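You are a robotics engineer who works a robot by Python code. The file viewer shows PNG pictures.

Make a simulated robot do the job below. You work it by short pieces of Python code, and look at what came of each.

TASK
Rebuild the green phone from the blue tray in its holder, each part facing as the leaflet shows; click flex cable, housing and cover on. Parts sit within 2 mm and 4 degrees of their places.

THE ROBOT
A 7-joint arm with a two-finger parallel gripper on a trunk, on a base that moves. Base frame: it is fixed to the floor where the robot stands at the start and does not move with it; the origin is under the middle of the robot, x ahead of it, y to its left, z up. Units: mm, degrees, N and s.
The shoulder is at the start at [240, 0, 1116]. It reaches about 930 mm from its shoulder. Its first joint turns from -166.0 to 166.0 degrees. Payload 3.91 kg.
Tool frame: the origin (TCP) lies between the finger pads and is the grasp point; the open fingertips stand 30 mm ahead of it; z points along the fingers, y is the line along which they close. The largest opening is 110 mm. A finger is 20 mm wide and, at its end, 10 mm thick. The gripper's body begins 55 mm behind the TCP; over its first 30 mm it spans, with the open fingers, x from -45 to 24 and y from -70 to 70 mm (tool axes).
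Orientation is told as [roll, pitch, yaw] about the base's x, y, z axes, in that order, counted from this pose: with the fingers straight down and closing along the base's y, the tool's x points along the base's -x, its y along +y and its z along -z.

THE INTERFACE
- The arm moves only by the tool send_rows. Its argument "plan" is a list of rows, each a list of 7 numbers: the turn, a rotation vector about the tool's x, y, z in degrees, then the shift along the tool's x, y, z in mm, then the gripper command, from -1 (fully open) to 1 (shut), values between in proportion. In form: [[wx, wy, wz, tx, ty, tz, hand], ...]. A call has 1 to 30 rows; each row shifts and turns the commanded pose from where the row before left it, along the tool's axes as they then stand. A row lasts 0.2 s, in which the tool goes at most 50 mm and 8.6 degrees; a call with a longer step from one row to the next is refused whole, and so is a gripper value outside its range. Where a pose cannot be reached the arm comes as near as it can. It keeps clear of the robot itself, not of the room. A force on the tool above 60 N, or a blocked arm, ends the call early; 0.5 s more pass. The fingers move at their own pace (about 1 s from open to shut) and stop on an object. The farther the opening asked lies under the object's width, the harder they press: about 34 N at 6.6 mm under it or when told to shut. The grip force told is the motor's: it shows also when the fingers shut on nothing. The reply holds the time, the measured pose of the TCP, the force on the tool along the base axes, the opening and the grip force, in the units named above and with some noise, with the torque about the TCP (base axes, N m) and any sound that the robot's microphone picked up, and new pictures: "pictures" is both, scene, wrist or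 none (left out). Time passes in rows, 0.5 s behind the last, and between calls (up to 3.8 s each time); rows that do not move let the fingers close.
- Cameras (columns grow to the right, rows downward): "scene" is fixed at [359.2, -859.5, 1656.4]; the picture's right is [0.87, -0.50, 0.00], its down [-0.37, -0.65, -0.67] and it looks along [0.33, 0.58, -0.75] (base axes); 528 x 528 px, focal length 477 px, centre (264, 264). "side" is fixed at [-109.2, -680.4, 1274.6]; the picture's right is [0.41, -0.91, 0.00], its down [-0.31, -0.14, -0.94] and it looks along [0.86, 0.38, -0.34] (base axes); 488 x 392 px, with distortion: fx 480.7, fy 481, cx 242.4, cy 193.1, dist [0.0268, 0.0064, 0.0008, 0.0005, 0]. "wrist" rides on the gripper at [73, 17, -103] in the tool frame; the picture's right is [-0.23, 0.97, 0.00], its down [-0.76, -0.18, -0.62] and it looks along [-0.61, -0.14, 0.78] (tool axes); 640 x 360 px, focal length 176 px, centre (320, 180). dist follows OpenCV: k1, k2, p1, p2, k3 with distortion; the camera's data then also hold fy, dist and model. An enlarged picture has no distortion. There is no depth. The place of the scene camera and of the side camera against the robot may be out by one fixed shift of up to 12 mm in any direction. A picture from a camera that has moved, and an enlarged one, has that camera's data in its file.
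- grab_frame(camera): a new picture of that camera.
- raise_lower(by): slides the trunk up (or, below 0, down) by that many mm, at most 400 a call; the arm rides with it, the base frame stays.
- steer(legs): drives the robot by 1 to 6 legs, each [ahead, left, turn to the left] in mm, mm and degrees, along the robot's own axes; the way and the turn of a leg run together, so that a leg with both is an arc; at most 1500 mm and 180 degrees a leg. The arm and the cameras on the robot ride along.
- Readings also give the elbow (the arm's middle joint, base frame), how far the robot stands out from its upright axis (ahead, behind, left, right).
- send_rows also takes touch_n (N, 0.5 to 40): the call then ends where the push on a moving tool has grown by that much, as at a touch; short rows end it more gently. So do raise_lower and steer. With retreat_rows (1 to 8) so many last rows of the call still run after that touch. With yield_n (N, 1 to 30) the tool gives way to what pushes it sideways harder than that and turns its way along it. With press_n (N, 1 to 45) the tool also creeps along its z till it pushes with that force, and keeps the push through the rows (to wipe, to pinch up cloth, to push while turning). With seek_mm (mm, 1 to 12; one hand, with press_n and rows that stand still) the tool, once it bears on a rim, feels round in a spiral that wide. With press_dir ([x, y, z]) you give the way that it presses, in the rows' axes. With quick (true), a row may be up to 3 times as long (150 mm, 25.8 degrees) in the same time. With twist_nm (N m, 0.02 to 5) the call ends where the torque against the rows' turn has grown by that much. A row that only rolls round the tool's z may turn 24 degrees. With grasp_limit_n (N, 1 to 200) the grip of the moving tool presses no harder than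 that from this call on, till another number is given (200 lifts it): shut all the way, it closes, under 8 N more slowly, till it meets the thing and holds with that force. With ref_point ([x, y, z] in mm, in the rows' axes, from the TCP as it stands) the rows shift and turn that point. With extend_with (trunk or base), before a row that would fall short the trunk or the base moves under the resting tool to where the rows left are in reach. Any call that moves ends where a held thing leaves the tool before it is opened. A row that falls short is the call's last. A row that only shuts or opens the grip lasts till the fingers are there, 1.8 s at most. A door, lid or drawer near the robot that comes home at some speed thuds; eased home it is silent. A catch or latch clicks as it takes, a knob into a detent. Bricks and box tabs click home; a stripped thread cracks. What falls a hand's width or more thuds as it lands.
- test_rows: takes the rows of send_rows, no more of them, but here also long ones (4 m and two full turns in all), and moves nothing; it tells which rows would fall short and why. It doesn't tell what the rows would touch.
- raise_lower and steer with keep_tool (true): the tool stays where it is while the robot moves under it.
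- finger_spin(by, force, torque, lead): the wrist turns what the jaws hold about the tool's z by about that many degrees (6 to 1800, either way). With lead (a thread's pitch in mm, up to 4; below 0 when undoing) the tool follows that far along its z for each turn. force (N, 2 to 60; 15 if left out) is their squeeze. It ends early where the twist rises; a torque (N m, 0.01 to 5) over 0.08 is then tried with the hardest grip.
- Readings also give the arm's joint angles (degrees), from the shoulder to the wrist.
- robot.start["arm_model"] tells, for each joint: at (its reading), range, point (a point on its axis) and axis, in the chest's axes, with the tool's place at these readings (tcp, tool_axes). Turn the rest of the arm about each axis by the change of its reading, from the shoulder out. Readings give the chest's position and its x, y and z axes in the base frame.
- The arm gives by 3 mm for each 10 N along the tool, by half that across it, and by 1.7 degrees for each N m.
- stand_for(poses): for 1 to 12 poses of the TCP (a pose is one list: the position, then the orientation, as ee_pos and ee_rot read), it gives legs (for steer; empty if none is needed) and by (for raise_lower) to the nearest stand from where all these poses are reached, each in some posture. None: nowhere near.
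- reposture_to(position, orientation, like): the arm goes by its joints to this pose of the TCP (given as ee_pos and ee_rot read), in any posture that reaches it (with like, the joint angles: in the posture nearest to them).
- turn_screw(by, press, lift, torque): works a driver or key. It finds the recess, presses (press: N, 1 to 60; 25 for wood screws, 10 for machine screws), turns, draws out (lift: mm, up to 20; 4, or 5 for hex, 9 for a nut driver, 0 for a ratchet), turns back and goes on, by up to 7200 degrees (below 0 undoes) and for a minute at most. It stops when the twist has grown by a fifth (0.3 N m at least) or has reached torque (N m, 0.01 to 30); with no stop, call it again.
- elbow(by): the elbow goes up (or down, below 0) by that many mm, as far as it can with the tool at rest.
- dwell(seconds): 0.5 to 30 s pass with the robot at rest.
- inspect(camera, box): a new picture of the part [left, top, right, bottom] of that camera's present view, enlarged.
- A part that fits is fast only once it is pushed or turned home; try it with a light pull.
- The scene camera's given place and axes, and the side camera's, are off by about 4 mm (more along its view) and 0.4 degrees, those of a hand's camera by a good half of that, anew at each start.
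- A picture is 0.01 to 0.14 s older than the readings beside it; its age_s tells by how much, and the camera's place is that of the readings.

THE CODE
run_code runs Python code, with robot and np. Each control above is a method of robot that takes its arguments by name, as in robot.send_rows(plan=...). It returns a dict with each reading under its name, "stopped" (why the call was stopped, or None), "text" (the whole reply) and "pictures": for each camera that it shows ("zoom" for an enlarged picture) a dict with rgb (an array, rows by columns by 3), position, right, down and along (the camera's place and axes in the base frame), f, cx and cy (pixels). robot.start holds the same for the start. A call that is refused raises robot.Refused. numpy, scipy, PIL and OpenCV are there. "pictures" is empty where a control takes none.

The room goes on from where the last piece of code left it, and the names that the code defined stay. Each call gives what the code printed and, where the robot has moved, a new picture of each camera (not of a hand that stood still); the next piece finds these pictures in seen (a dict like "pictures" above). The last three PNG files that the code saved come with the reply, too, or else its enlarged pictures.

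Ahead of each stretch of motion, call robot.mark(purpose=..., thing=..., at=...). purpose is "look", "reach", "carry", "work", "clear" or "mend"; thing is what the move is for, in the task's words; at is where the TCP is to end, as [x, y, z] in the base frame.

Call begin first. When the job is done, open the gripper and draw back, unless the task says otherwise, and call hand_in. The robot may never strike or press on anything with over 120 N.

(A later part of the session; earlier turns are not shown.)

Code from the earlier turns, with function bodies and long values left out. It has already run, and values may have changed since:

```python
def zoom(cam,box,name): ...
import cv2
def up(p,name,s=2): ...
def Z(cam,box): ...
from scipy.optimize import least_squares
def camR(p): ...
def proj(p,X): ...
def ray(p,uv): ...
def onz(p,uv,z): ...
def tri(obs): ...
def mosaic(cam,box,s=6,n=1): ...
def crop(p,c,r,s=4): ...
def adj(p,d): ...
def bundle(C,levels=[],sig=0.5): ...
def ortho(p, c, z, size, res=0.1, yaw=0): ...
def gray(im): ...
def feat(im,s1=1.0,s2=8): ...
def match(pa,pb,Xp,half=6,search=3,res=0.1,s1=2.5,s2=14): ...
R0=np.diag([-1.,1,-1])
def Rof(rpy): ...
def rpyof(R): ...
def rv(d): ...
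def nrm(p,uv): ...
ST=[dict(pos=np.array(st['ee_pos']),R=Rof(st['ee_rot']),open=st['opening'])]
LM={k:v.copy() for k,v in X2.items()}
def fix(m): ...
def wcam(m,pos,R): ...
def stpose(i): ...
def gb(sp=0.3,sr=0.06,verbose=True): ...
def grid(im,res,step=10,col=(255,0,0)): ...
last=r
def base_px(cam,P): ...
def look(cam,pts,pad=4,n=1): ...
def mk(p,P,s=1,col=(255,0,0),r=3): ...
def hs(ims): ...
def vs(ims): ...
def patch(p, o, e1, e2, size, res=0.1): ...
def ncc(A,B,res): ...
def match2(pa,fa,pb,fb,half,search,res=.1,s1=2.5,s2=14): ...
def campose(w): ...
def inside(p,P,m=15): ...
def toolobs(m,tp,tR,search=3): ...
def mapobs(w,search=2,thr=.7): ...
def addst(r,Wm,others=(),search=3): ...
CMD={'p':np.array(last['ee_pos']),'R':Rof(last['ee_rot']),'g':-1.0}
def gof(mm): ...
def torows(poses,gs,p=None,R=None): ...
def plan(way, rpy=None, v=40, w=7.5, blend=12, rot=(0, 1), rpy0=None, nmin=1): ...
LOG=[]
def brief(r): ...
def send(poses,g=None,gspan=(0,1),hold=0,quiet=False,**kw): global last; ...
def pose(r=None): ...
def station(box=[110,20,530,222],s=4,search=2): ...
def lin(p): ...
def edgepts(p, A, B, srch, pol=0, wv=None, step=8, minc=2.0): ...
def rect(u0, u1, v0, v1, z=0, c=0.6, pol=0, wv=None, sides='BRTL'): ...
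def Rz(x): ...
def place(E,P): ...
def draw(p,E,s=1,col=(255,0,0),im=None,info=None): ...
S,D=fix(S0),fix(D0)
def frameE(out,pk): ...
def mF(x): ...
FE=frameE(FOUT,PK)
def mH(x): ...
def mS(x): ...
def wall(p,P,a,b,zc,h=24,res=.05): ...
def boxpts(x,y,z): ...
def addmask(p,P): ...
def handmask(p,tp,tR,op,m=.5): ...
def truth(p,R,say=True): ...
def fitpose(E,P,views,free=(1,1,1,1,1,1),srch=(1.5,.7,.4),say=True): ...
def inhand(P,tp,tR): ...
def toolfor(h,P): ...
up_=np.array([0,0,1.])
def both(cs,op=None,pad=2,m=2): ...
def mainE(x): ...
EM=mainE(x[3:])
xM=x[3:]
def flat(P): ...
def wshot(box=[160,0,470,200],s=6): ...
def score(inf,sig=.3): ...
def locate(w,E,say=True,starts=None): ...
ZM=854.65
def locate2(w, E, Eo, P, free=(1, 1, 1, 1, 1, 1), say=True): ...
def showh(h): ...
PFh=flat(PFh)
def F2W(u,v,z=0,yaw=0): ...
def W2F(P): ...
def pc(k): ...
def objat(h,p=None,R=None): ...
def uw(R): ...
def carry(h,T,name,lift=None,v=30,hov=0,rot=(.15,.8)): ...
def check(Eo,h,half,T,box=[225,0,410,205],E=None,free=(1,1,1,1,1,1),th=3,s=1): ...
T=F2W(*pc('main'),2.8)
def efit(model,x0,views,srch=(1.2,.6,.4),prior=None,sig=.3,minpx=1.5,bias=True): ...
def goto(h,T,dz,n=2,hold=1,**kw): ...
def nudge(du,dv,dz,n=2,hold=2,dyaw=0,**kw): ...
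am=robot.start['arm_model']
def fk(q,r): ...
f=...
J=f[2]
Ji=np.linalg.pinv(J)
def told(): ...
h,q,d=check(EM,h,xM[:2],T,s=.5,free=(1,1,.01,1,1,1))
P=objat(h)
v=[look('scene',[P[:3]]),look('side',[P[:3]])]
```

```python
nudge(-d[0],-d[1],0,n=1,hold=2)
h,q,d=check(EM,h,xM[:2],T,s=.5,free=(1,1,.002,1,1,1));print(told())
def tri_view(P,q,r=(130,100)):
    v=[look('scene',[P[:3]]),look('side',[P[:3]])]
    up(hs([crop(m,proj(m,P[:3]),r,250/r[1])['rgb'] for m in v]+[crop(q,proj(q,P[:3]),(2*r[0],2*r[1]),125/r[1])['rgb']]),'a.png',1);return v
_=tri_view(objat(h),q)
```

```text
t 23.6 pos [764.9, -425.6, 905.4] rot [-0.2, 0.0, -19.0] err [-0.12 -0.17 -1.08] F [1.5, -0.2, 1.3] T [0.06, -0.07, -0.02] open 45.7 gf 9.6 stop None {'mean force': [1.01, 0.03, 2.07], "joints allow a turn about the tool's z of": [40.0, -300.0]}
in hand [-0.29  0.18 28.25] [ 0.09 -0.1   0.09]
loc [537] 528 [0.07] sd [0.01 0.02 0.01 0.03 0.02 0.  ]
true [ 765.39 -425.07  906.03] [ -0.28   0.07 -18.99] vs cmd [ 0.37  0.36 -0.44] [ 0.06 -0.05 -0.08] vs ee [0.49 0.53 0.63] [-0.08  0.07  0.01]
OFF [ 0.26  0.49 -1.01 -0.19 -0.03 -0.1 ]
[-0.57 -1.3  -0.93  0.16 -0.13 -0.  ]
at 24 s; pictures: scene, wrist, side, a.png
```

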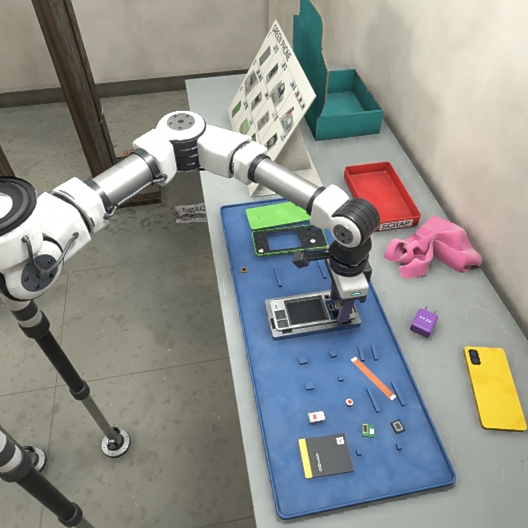

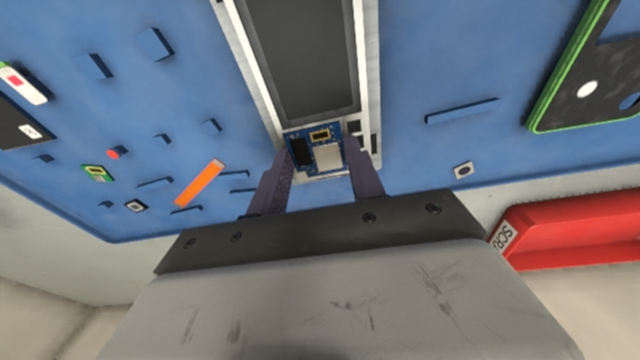

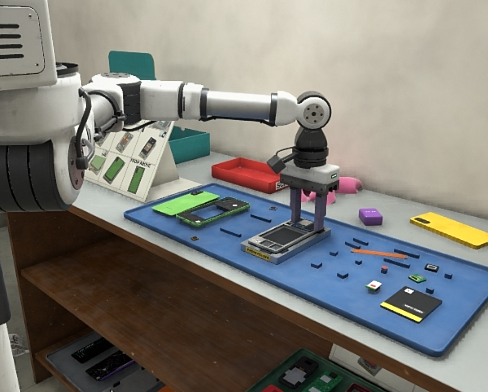

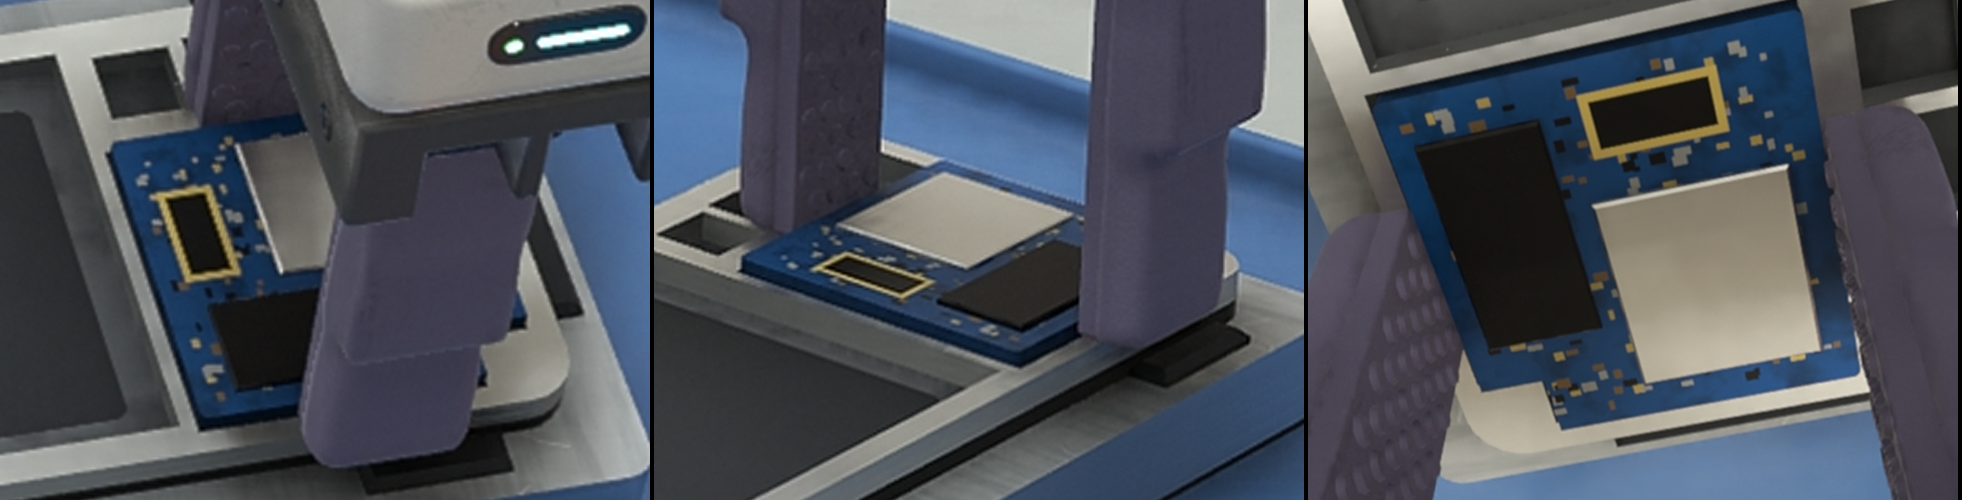

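```python
robot.mark(purpose='clear',thing='main board',at=CMD['p'].round(1).tolist())
nudge(0,-.2,.3,n=1,hold=2,g=gof(53),gspan=(0,.01))
def after(Eo,T,ztop,box=[225,0,410,205],r=(130,100),E=None):
    q=locate(wshot(box),place(FE,PFh) if E is None else E);truth(q['tp'],q['tR'])
    T2=T.copy();T2[2]=PFh[2]+ztop
    v=tri_view(T2,q,r)
    for m in v:handmask(m,CMD['p'],CMD['R'],last['opening'],1)
    P=fitpose(Eo,T2,[q]+v,srch=(1,.6,.3));d=W2F(P)-W2F(T2);d[5]=(d[5]+180)%360-180;print('SEAT',d,'top',P[2]-PFh[2]);return P,q
PMs,q=after(EM[4:],T,-1.4);print(told())
```

```text
t 24.8 pos [763.3, -426.4, 905.8] rot [-0.2, 0.0, -19.0] err [-2.03 -1.14 -0.53] F [-0.7, 0.0, 0.7] T [0.04, -0.01, 0.04] open 52.5 gf 0.0 stop None {'mean force': [-0.44, -0.39, -0.43], "joints allow a turn about the tool's z of": [40.0, -300.0]}
loc [672] 643 [0.09] sd [0.01 0.02 0.01 0.03 0.01 0.  ]
true [ 764.73 -426.05  906.11] [ -0.31   0.05 -19.  ] vs cmd [-0.6  -0.79 -0.23] [-0.03 -0.02 -0.01] vs ee [1.43 0.35 0.31] [-0.11  0.05  0.  ]
pose [ 765.01 -425.63  874.57    0.     -0.11  -19.15] [144, 25, 38] [0.08, 0.18, 0.45] sd [0.01 0.01 0.03 0.08 0.05 0.03]
SEAT [-0.18 -0.2  -0.02  0.   -0.11 -0.35] top -1.4197601930093242
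[-0.64 -1.67 -1.28  0.02 -0.    0.07]
at 25 s; pictures: scene, wrist, side, a.png
```

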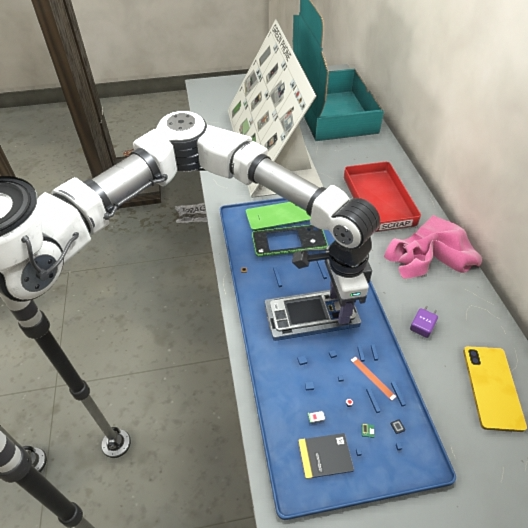

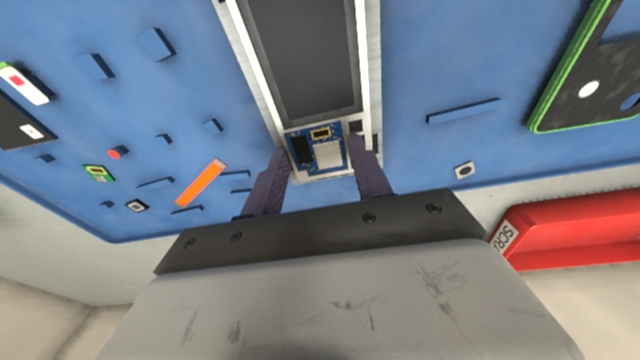

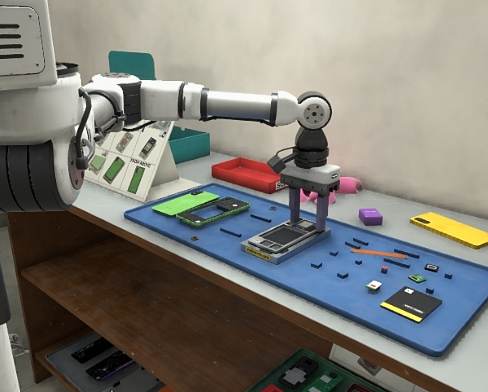

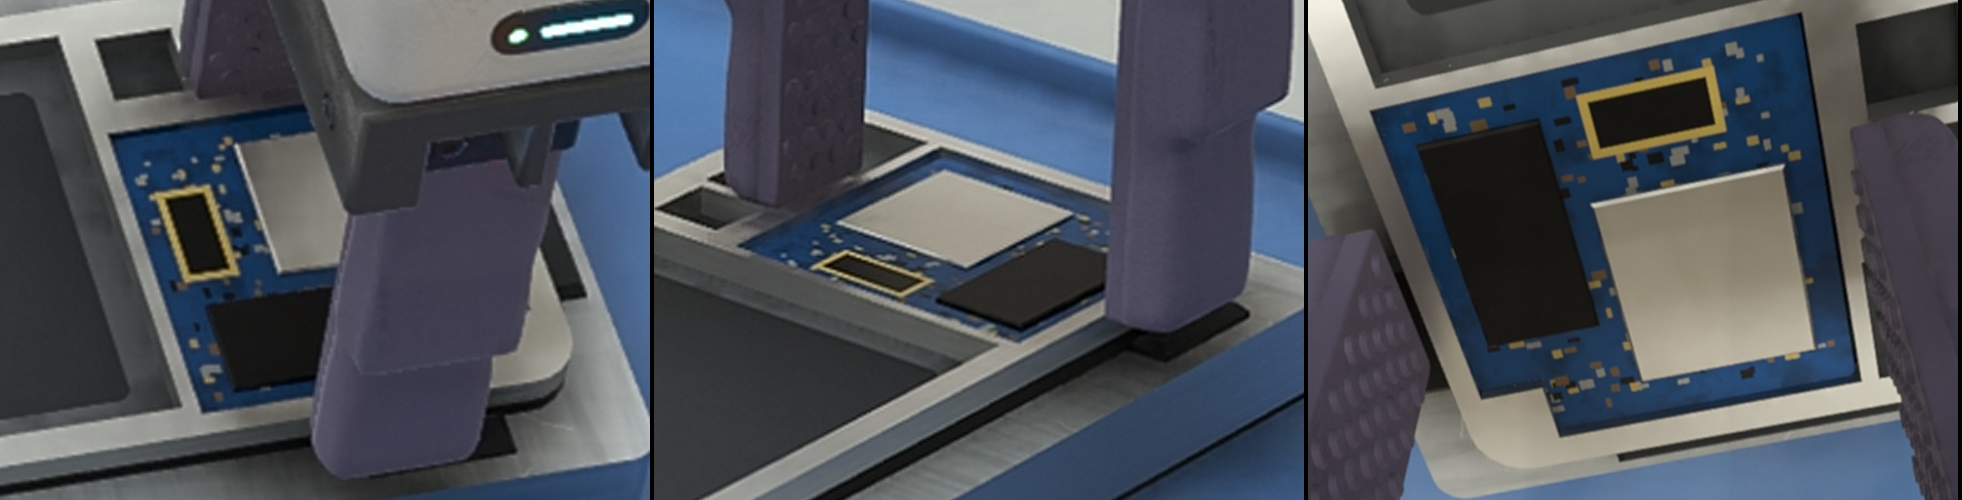

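```python
S1=fix(mosaic('scene',[235,195,425,485]));D1=fix(mosaic('side',[145,185,450,328]))
def circ(r,z=0,pol=0,wv=None,c=(0,0),n=16):
    out=[]
    for i in range(n):
        a=2*np.pi*i/n;m=np.array([c[0]+r*np.cos(a),c[1]+r*np.sin(a),z]);t=np.array([-np.sin(a),np.cos(a),0])*r*np.pi/n*.9
        m[:2]-=np.array([np.cos(a),np.sin(a)])*np.linalg.norm(t)**2/(6*r)
        out.append((m-t,m+t,pol,wv))
    return out
RB=(.7,0,-.7)
MOD={'red':(lambda x:circ(x[0],0,1,(.7,-.7,0),n=10)+circ(x[1],-.05,n=12),[4.15,5.15],LM['red'],-19),
 'gold':(lambda x:rect(-x[0],x[0],-x[1],x[1],c=1,pol=1,wv=(1,0,0))+circ(x[2],.25,-1,n=10),[6.2,6.2,4.4],LM['gold']-[0,0,.35],-32),
 'silv':(lambda x:rect(-x[0],x[0],-x[1],x[1],c=1,pol=1,wv=(1,0,0))+circ(x[2],.25,-1,n=12),[8.2,8.2,5.8],LM['silv']-[0,0,.5],5),
 'spk':(lambda x:rect(-x[0],x[0],-x[1],x[1],c=1)+rect(-x[2],x[2],-x[3],x[3],c=1.8,pol=1)+rect(-x[4],x[4],-x[5],x[5],c=1,pol=-1),[8.9,10.45,5.9,7.5,4,5.5],LM['spk'],-10),
 'bat':(lambda x:rect(-x[0],x[0],-x[1],x[1],c=2)+rect(*x[2:6],pol=1,c=1)+rect(-50,x[6],-31,31,pol=1,sides='T'),[39.7,31.2,23.6,34.7,13.3,24.6,-28.8],onz(S,(686,1652),LM['bqr'][2])+Rz([0,0,-21])@[-.6,.9,0],-21.3),
 'grn':(lambda x:rect(-x[0],x[0],-x[1],x[1],c=1,pol=1,wv=(0,1,-.7))+rect(*x[2:6],z=.15,pol=-1,c=.4),[10.45,10.7,-7.6,-2.2,-3.7,9.3],onz(S,(937,1502),LM['gcon'][2])+[0,0,-.15],-36),
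 'sim':(lambda x:rect(-10,x[0],-x[1],x[1],c=2.5,pol=1,sides='RTL')+rect(-6.1,-.1,-x[2],x[2],pol=-1,c=.7),[13,7.65,4.35],onz(S,(628,1420),LM['simred'][2]),-19)}
OB={}
for k,(f,x0,c,yw) in MOD.items():
    x,inf=efit(lambda x:[place(f(x[4:]),np.r_[x[:3],0,0,x[3]])]*2,np.r_[c,yw,x0],[S1,D1],srch=(.8,.5,.4),prior=[2,2,.5,5 if k!='red' else .01]+[.5]*len(x0))
    OB[k]=dict(P=np.r_[x[:3],0,0,x[3]],x=x[4:],E=f(x[4:]));print(k,x,'h',round(x[2]-ZM,2),inf['n'],inf['med'])
up(vs([hs([draw(crop(m,proj(m,o['P'][:3]),(55,45),2.5),place(o['E'],o['P'])) for k,o in OB.items() if k!='bat']) for m in(S1,D1)]),'a.png',1)
fc=onz(S,(980,1180),857)
up(hs([crop(S1,proj(S1,fc),(190,190),2)['rgb'],crop(D1,proj(D1,fc),(220,90),2.5)['rgb']]),'b.png',1)
```

```text
red [ 669.53 -594.06  865.55  -19.      4.13    5.21] h 10.9 [22, 22] [0.11, 0.34]
gold [ 654.2  -224.81  858.21  -32.14    6.22    6.28    4.49] h 3.56 [20, 20] [0.11, 0.21]
silv [ 874.09 -311.16  858.11    5.04    8.33    8.17    5.98] h 3.46 [0, 24] [None, 0.16]
spk [ 718.02 -668.36  858.71   -9.83    8.94   10.42    6.09    7.57    4.01    5.51] h 4.06 [56, 44] [0.08, 0.08]
bat [ 583.44 -647.9   858.72  -21.21   39.67   31.21   23.59   34.87   13.56   24.81  -28.85] h 4.07 [165, 142] [0.08, 0.14]
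grn [ 669.68 -648.83  857.55  -35.52   10.47   10.67   -7.6    -2.08   -3.94    9.04] h 2.9 [43, 36] [0.1, 0.14]
sim [ 605.25 -587.29  863.24  -18.73   13.08    7.64    4.43] h 8.59 [26, 22] [0.05, 0.07]
at 25 s; pictures: a.png, b.png
```

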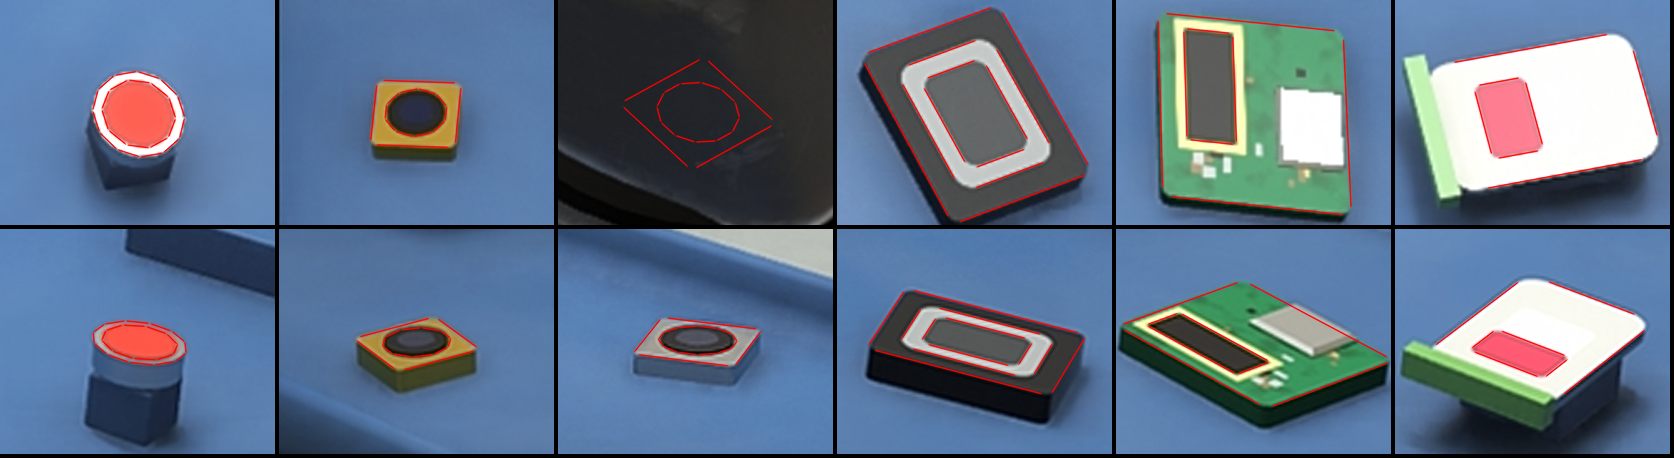

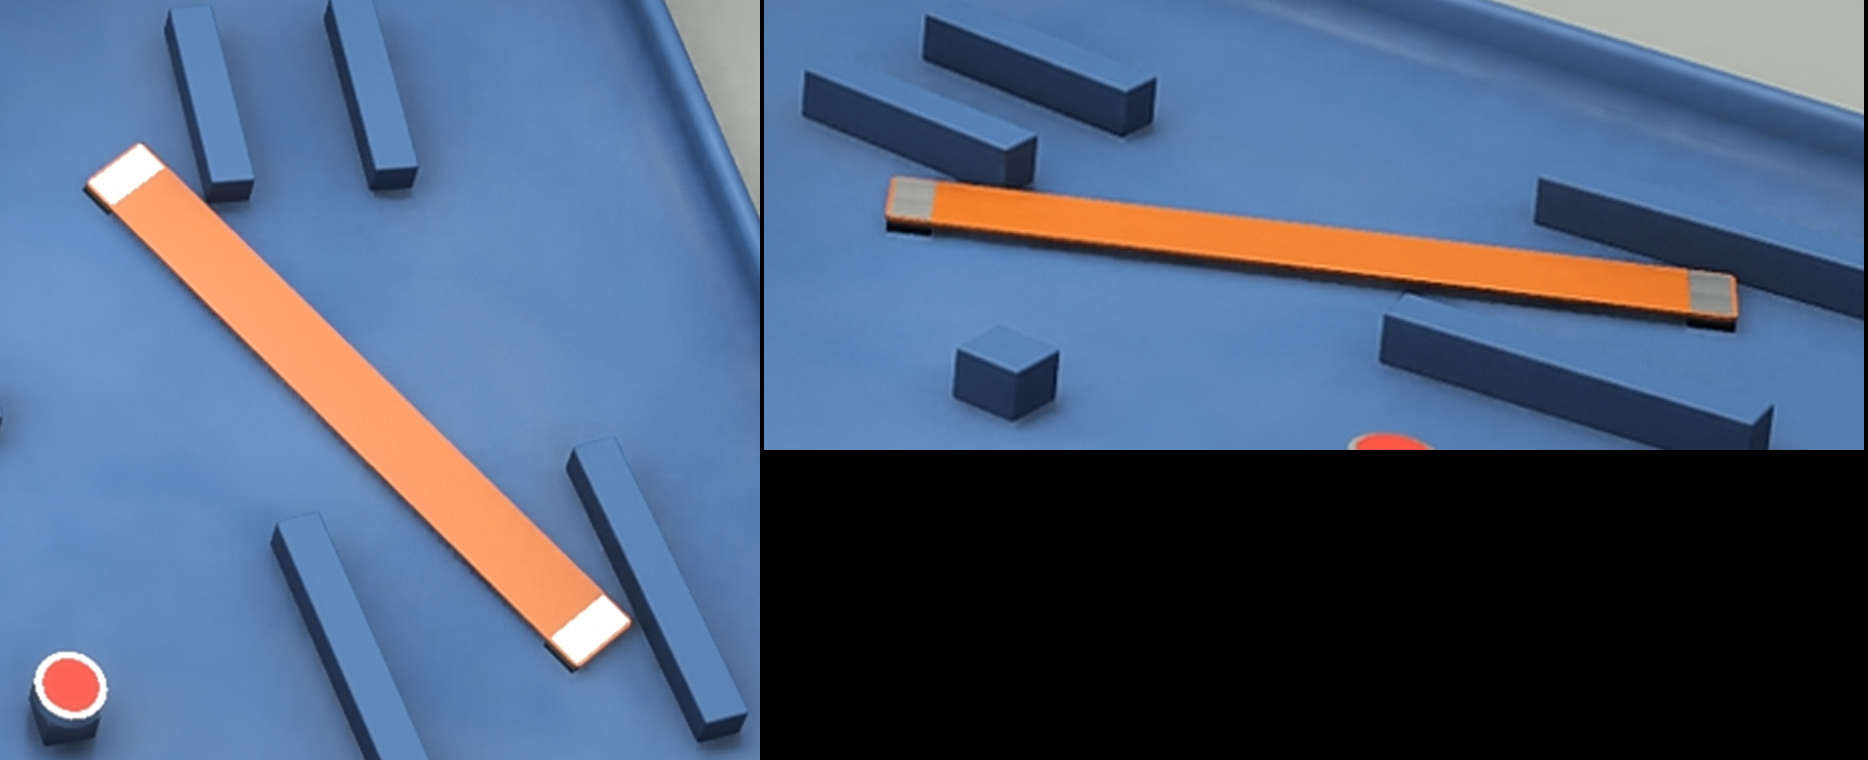

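```python
k='silv';f,x0,c,yw=MOD[k]
x,inf=efit(lambda x:[place(f(x[4:]),np.r_[x[:3],0,0,x[3]])]*2,np.r_[c,yw,x0],[S,D1],srch=(.8,.5,.4),prior=[2,2,.5,5]+[.5]*3)
OB[k]=dict(P=np.r_[x[:3],0,0,x[3]],x=x[4:],E=f(x[4:]));print(x)
TOLD=[]
def reach(name,p,yaw,op,zt=None,v=30,rot=(.15,.8),gspan=(.2,.7)):
    p=np.array(p,float);p0=CMD['p'];zt=max(p0[2],p[2],PFh[2]+30)+16 if zt is None else zt
    robot.mark(purpose='reach',thing=name,at=p.round(1).tolist())
    return send(plan([np.r_[p0[:2],zt+2],np.r_[p[:2],zt],p],[0,0,yaw],v=v,blend=6,rot=rot),gof(op),gspan=gspan,hold=1)
def static(keys):return place(FE,PFh)+sum([place(OB[k]['E'],OB[k]['P']) for k in keys],[])
def seepart(k,keys,box=[150,50,560,215],s=5,yawfree=1):
    q=locate(wshot(box,s),static(keys));truth(q['tp'],q['tR'])
    P=fitpose(OB[k]['E'],OB[k]['P'],[q],(1,1,0,0,0,yawfree),srch=(.9,.5,.3));print('moved',P-OB[k]['P'])
    h=inhand(P,q['tp'],q['tR']);showh(h);print('told',told())
    up(hs([cv2.resize(draw(q,static(keys)),None,fx=.5,fy=.5,interpolation=cv2.INTER_AREA),draw(crop(q,proj(q,P[:3]),(130,100),2),place(OB[k]['E'],P))]),'a.png',1)
    return q,P,h
P=OB['red']['P']
reach('red vibration motor',[P[0],P[1],P[2]+30-2.2],-18.8,19)
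q,P,h=seepart('red',['bat','spk','grn','sim','red'],yawfree=0)
```

```text
[ 873.8  -311.13  858.24    4.99    8.29    8.25    5.89]
t 27.6 pos [670.0, -594.8, 891.5] rot [-0.1, 0.2, -18.7] err [ 0.47 -0.74 -1.85] F [-0.5, 0.9, 0.2] T [0.01, -0.02, 0.01] open 19.7 gf 0.0 stop None {"joints allow a turn about the tool's z of": [60.0, -280.0]}
loc [406] 320 [0.16] sd [0.01 0.01 0.01 0.01 0.01 0.  ]
true [ 670.6  -594.99  891.44] [ -0.08   0.33 -18.79] vs cmd [ 1.07 -0.93 -1.91] [-0.08  0.33  0.01] vs ee [ 0.6  -0.19 -0.06] [ 0.02  0.13 -0.09]
pose [ 669.5  -594.13  865.55    0.      0.    -19.  ] [22] [0.18] sd [0.02 0.02 0.   0.   0.   0.  ]
moved [-0.03 -0.07  0.    0.    0.   -0.  ]
in hand [ 1.17  0.5  25.9 ] [ 0.08 -0.33 -0.21]
told [-0.5  -0.77 -0.74  0.03 -0.08  0.17]
at 28 s; pictures: scene, wrist, side, a.png
```

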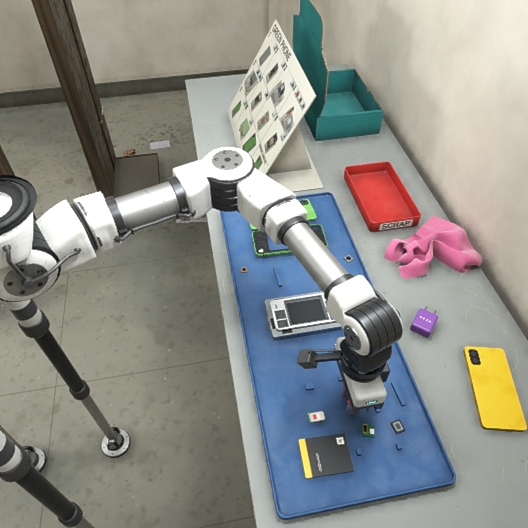

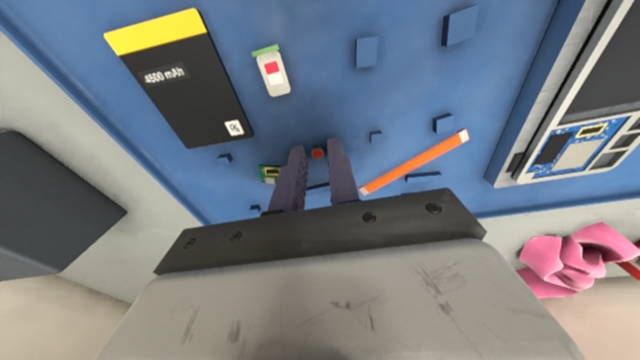

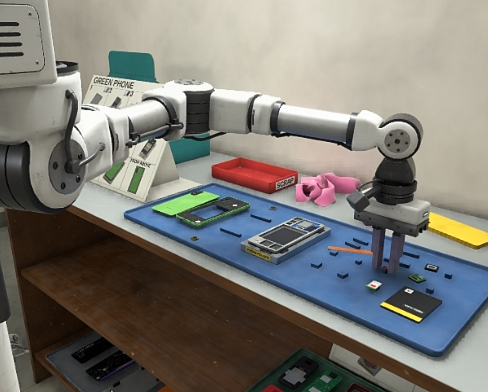

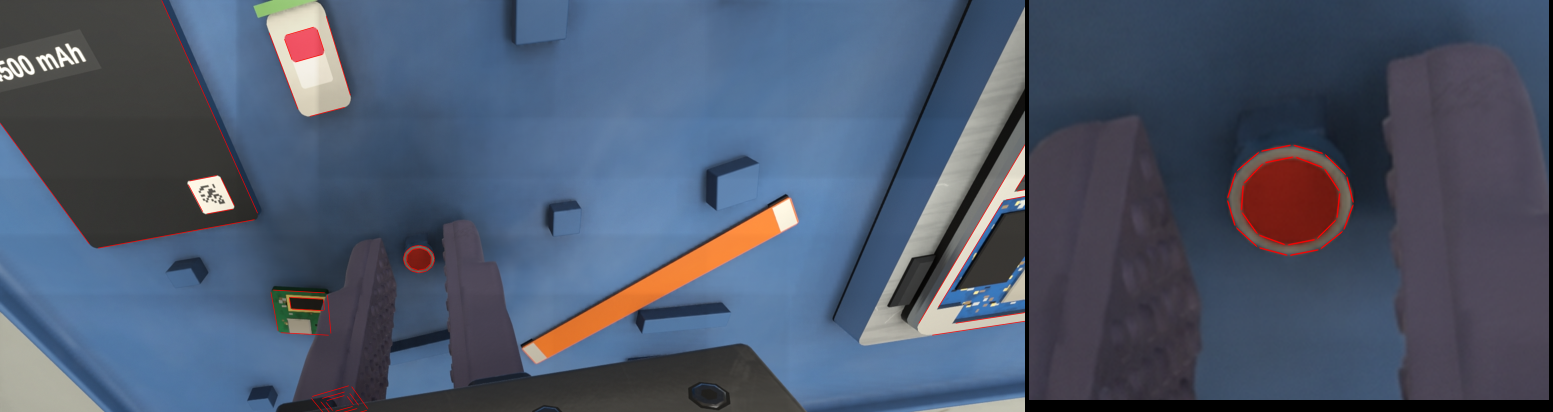

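```python
send([(np.array([P[0],P[1],P[2]+30-2.2]),Rof([0,0,-18.8]))],hold=1)
q,P,h=seepart('red',['bat','spk','grn','sim','red'],yawfree=0)
```

```text
t 28.1 pos [668.6, -594.3, 894.8] rot [0.3, -0.5, -18.7] err [-0.9  -0.17  1.45] F [-0.3, -0.2, -0.7] T [-0.01, 0.0, 0.01] open 19.7 gf 0.0 stop None {"joints allow a turn about the tool's z of": [60.0, -280.0]}
loc [439] 345 [0.15] sd [0.01 0.01 0.01 0.01 0.01 0.  ]
true [ 669.78 -593.78  893.7 ] [  0.28  -0.3  -18.79] vs cmd [0.27 0.34 0.35] [ 0.28 -0.3   0.01] vs ee [ 1.18  0.52 -1.1 ] [-0.02  0.2  -0.09]
pose [ 669.5  -594.14  865.55    0.      0.    -19.  ] [22] [0.2] sd [0.02 0.02 0.   0.   0.   0.  ]
moved [-0.02 -0.08 -0.    0.    0.   -0.  ]
in hand [ 0.29 -0.56 28.15] [-0.28  0.3  -0.21]
told [-1.52 -0.72 -0.94 -0.01 -0.04  0.12]
at 28 s; pictures: scene, wrist, side, a.png
```

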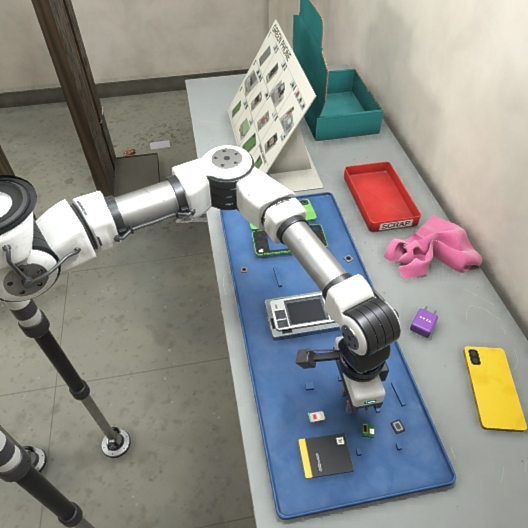

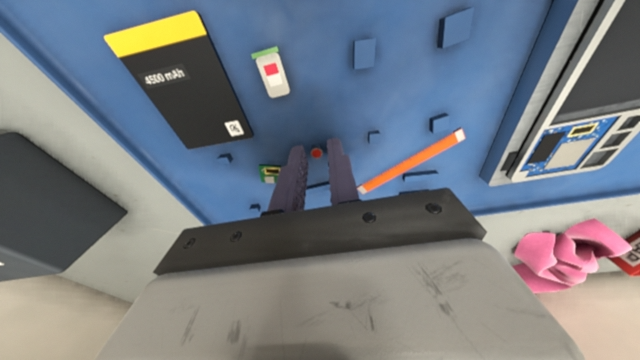

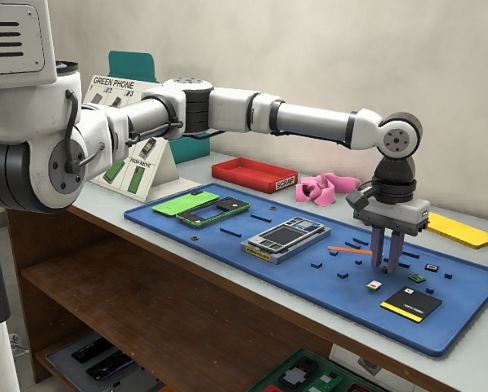

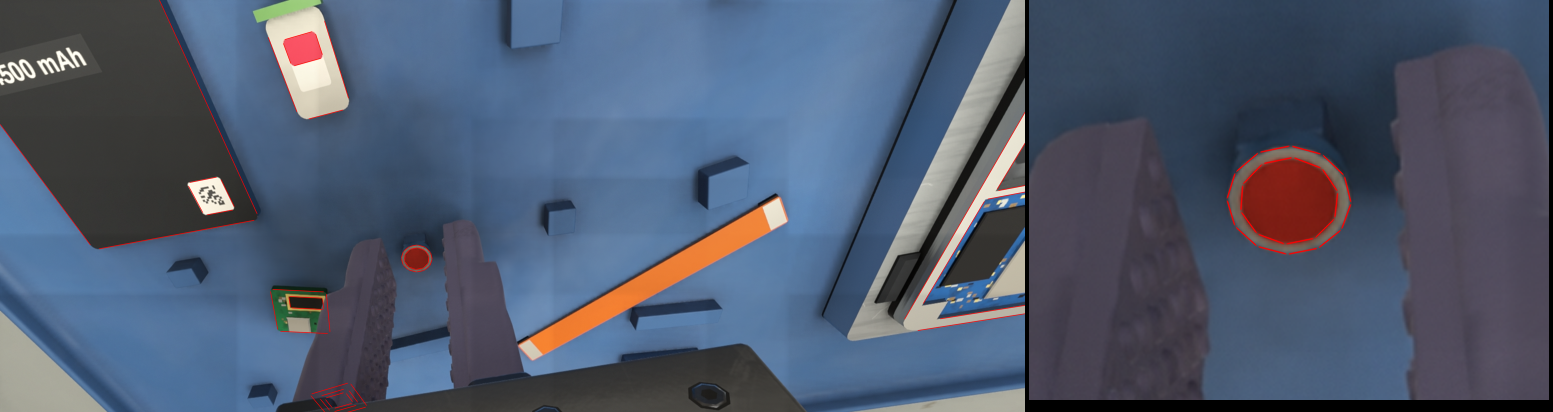

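```python
def grip(lim=8,n=2):
    return send([(CMD['p'].copy(),CMD['R'])]*n,[1.]*n,grasp_limit_n=lim)
grip(7)
q,P,h=seepart('red',['bat','spk','grn','sim'],yawfree=0)
```

```text
t 29.5 pos [668.7, -594.3, 894.8] rot [0.3, -0.5, -18.7] err [-1.08 -0.52  1.1 ] F [-0.7, 0.4, 0.0] T [-0.02, 0.0, -0.02] open 9.4 gf 8.5 stop None {'mean force': [-0.18, -0.09, -0.17], "joints allow a turn about the tool's z of": [60.0, -280.0]}
loc [432] 347 [0.16] sd [0.01 0.01 0.01 0.01 0.01 0.  ]
true [ 669.87 -593.81  893.73] [  0.29  -0.3  -18.77] vs cmd [ 0.1  -0.03  0.03] [ 0.01 -0.    0.01] vs ee [ 1.17  0.49 -1.07] [-0.01  0.2  -0.07]
pose [ 670.35 -594.34  865.55   -0.      0.    -19.  ] [2] [0.04] sd [0.98 2.84 0.   0.   0.   0.  ]
moved [ 0.83 -0.28  0.   -0.    0.   -0.  ]
in hand [-0.48 -0.49 28.18] [-0.29  0.3  -0.23]
told [-1.5  -0.68 -0.97 -0.02 -0.04  0.12]
at 30 s; pictures: scene, wrist, side, a.png
```

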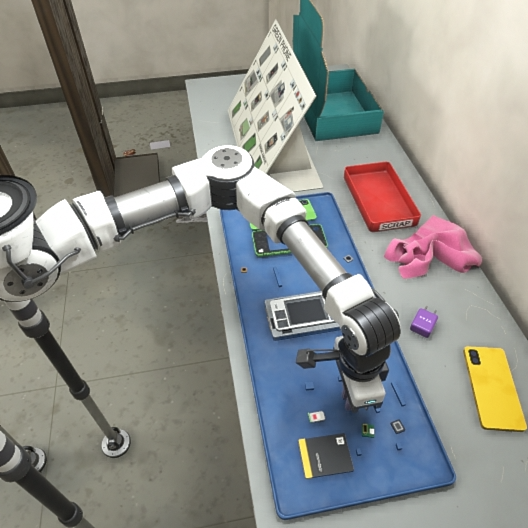

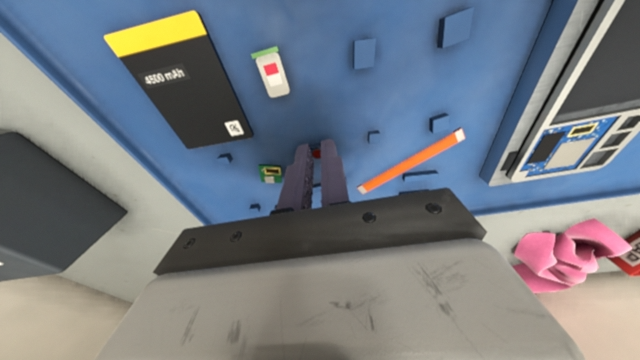

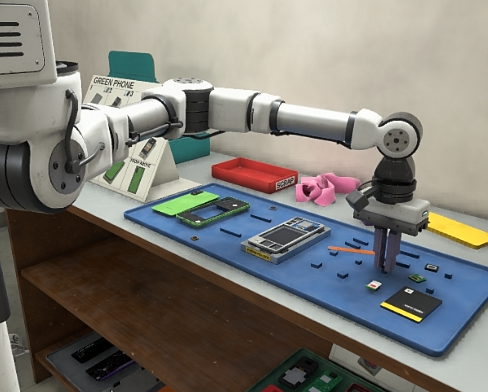

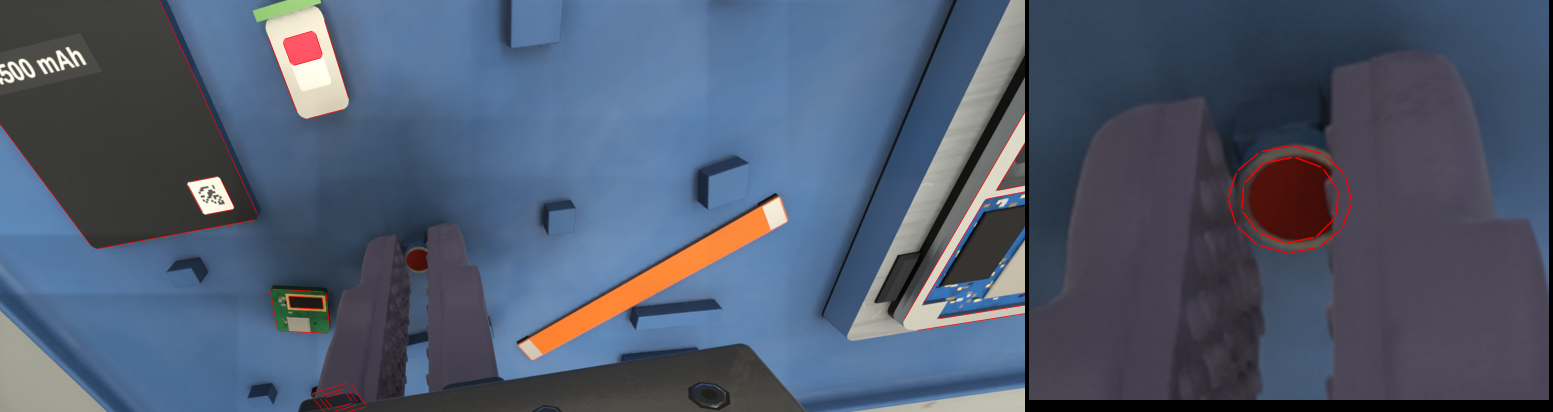

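```python
def gain(p,k):
    q=dict(p);q['rgb']=(p['rgb'].astype(np.float32)*k).clip(0,255).astype(np.uint8);q['_lin']=p['rgb'].astype(np.float32)*k;return q
def held(Eo,h,free=(1,1,0,0,0,1),k=2.5,srch=(.5,.3,.25)):
    w=gain(wshot([266,122,372,182]),k);handmask(w,w['tp']+w['tR']@[0,.19,0],w['tR'],last['opening']+.4,0)
    P=fitpose(Eo,objat(h),[w],free,srch=srch);h=inhand(P,w['tp'],w['tR']);showh(h)
    return h,draw(crop(w,proj(w,P[:3]),(130,100),2),place(Eo,P))
h=(np.array([.33,.19,28.18]),h[1])
h,im=held(OB['red']['E'],h,(1,1,0,0,0,0))
h=(h[0],R0.copy()@Rz([-.29,.3,0]))
OB['red']['th']=3.9
T=F2W(*pc('red'),3.9)
carry(h,T,'red vibration motor into its pocket',hov=2.5)
def check(Eo,h,half,T,box=[225,0,410,205],E=None,free=(1,1,0,0,0,1),th=3,s=.5,refit=True):
    im=None
    if refit:h,im=held(Eo,h,free)
    w=wshot(box);P=objat(h)
    addmask(w,P[:3]+boxpts((-half[0]-.1,half[0]+.1),(-half[1]-.1,half[1]+.1),(-th,.3))@Rz(P[3:]).T)
    E=place(FE,PFh) if E is None else E
    q=locate(w,E);truth(q['tp'],q['tR']);P=objat(h);d=W2F(P)-W2F(T);d[5]=(d[5]+180)%360-180;print('OFF',d,'told',told())
    up(hs([cv2.resize(draw(q,E+place(Eo,P)),None,fx=s,fy=s,interpolation=cv2.INTER_AREA)]+([] if im is None else [im])),'a.png',1);return h,q,d
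h,q,d=check(OB['red']['E'],h,(5.2,5.2),T,box=[190,0,380,195],free=(1,1,0,0,0,0),th=3.9)
```

```text
pose [ 670.25 -592.68  865.55   -0.      0.    -19.  ] [5] [0.41] sd [0.05 0.08 0.   0.   0.   0.  ]
in hand [ 0.16  1.05 28.19] [-0.29  0.3  -0.23]
t 32.5 pos [759.1, -389.5, 909.3] rot [0.3, -0.5, -18.7] err [-1.76 -0.22 -1.27] F [0.4, 0.6, 0.1] T [-0.01, 0.03, 0.0] open 9.5 gf 8.6 stop None {"joints allow a turn about the tool's z of": [40.0, -300.0]}
pose [ 761.25 -388.1   882.39   -0.      0.    -18.8 ] [8] [0.44] sd [0.03 0.06 0.   0.   0.   0.  ]
in hand [ 0.16  1.1  28.19] [-0.29  0.3  -0.  ]
loc [710] 666 [0.09] sd [0.01 0.01 0.02 0.02 0.01 0.01]
true [ 760.02 -388.83  910.66] [  0.18  -0.28 -18.74] vs cmd [-0.84  0.45  0.09] [-0.11  0.02  0.06] vs ee [0.92 0.67 1.36] [-0.12  0.22 -0.04]
OFF [-0.96  0.15  2.58 -0.11  0.02  0.06] told [-1.35 -1.69  1.23  0.17 -0.11  0.06]
at 33 s; pictures: scene, wrist, side, a.png
```

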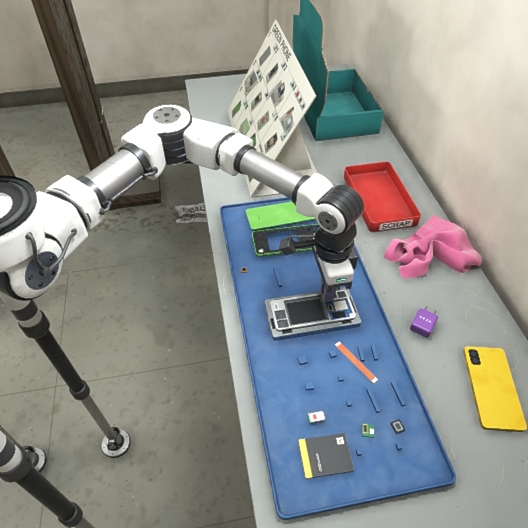

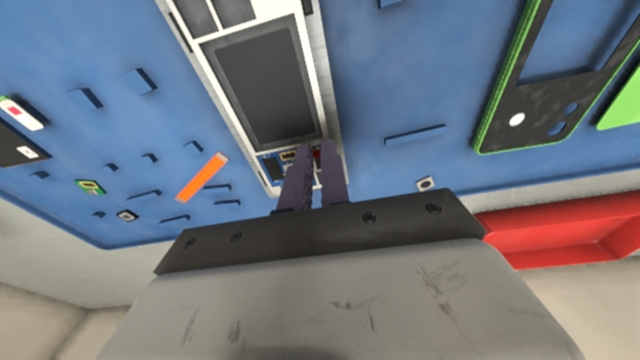

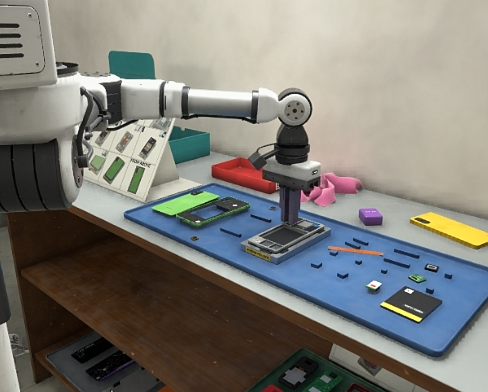

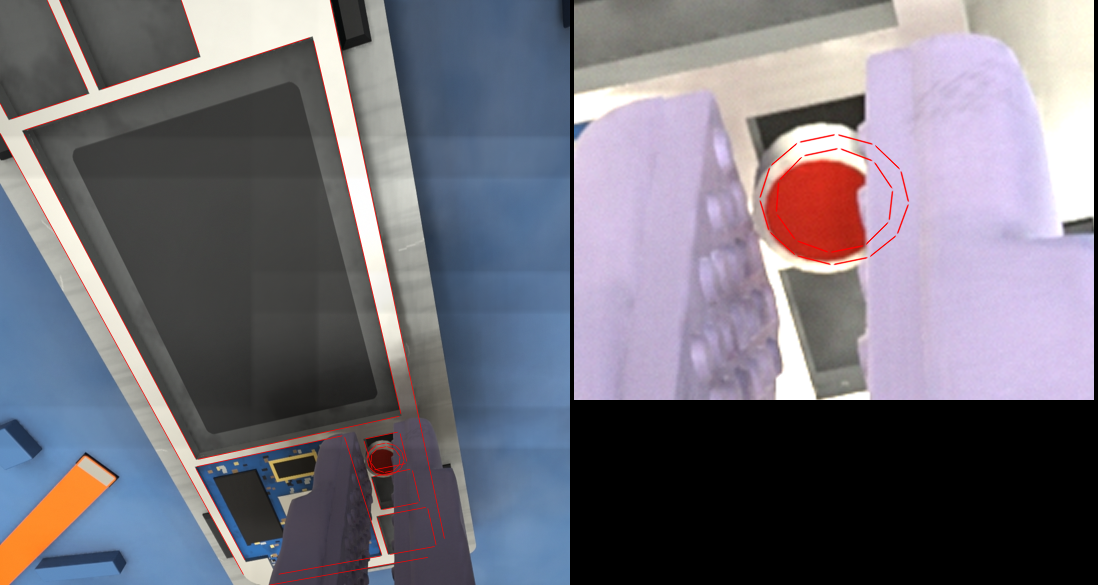

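```python
w=wshot([266,122,372,182])
def toolview(w,z,size=(30,30),res=.05):
    return patch(w,w['tp']+w['tR']@[0,0,z],-w['tR'][:,1],w['tR'][:,0],size,res)
def redfit(w,z):
    im=toolview(w,z).astype(float);m=((im[...,0]+5)/(im[...,1]+5)>1.7).astype(np.uint8)
    c=max(cv2.findContours(m,cv2.RETR_EXTERNAL,cv2.CHAIN_APPROX_NONE)[0],key=len)[:,0].astype(float)
    xy=np.c_[(c[:,1]-299.5)*.05,-(c[:,0]-299.5)*.05];xy=xy[xy[:,1]<2]
    s=least_squares(lambda x:(np.hypot((xy[:,0]-x[0])/x[2],(xy[:,1]-x[1])/x[3])-1)*4,[0,0,4.1,4.1],loss='cauchy',f_scale=.05);return s.x
print(redfit(w,28.18))
P=objat(h);v=[look('side',[P[:3]])]
up(hs([grid((toolview(w,28.18)*1.8).clip(0,255).astype(np.uint8),.05,5),crop(v[0],proj(v[0],P[:3]),(75,60),5)['rgb']]),'a.png',1)
```

```text
[-0.45  0.15  4.14  4.17]
at 33 s; pictures: a.png
```

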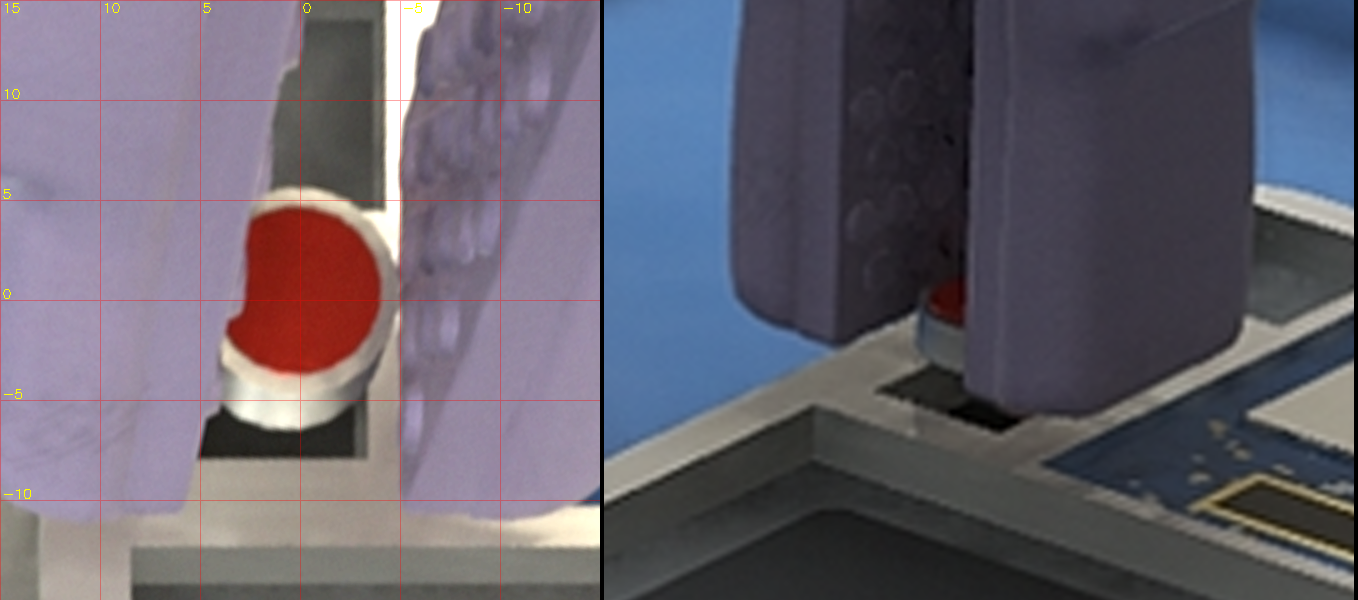

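```python
h=(np.array([-.45,.15,28.18]),h[1])
d=W2F(objat(h))-W2F(T);print(d)
nudge(-d[0],-d[1],-1.2-d[2],n=3,hold=2)
w=wshot([266,122,372,182]);x=redfit(w,28.18);print(x);h=(np.r_[x[:2],28.18],h[1])
h,q,d=check(OB['red']['E'],h,(5.2,5.2),T,box=[190,0,380,195],th=3.9,refit=False)
_=tri_view(objat(h),q,(65,50))
```

```text
[-0.35 -0.8   2.59 -0.11  0.02  0.06]
t 33.6 pos [759.9, -389.3, 906.7] rot [0.3, -0.5, -18.7] err [-0.71 -1.11 -0.17] F [0.2, -0.2, -0.5] T [0.02, 0.0, -0.01] open 9.5 gf 8.6 stop None {'mean force': [-0.34, -0.27, -0.2], "joints allow a turn about the tool's z of": [40.0, -300.0]}
[-0.46  0.13  4.13  4.15]
loc [692] 637 [0.09] sd [0.01 0.02 0.02 0.02 0.01 0.01]
true [ 760.59 -387.77  907.24] [  0.22  -0.3  -18.73] vs cmd [-0.02  0.42  0.37] [ 0.04 -0.03  0.01] vs ee [0.69 1.53 0.54] [-0.08  0.2  -0.03]
OFF [-0.13  0.38 -0.83 -0.07 -0.    0.07] told [-0.56 -1.5  -1.09  0.1  -0.04  0.11]
at 34 s; pictures: scene, wrist, side, a.png
```

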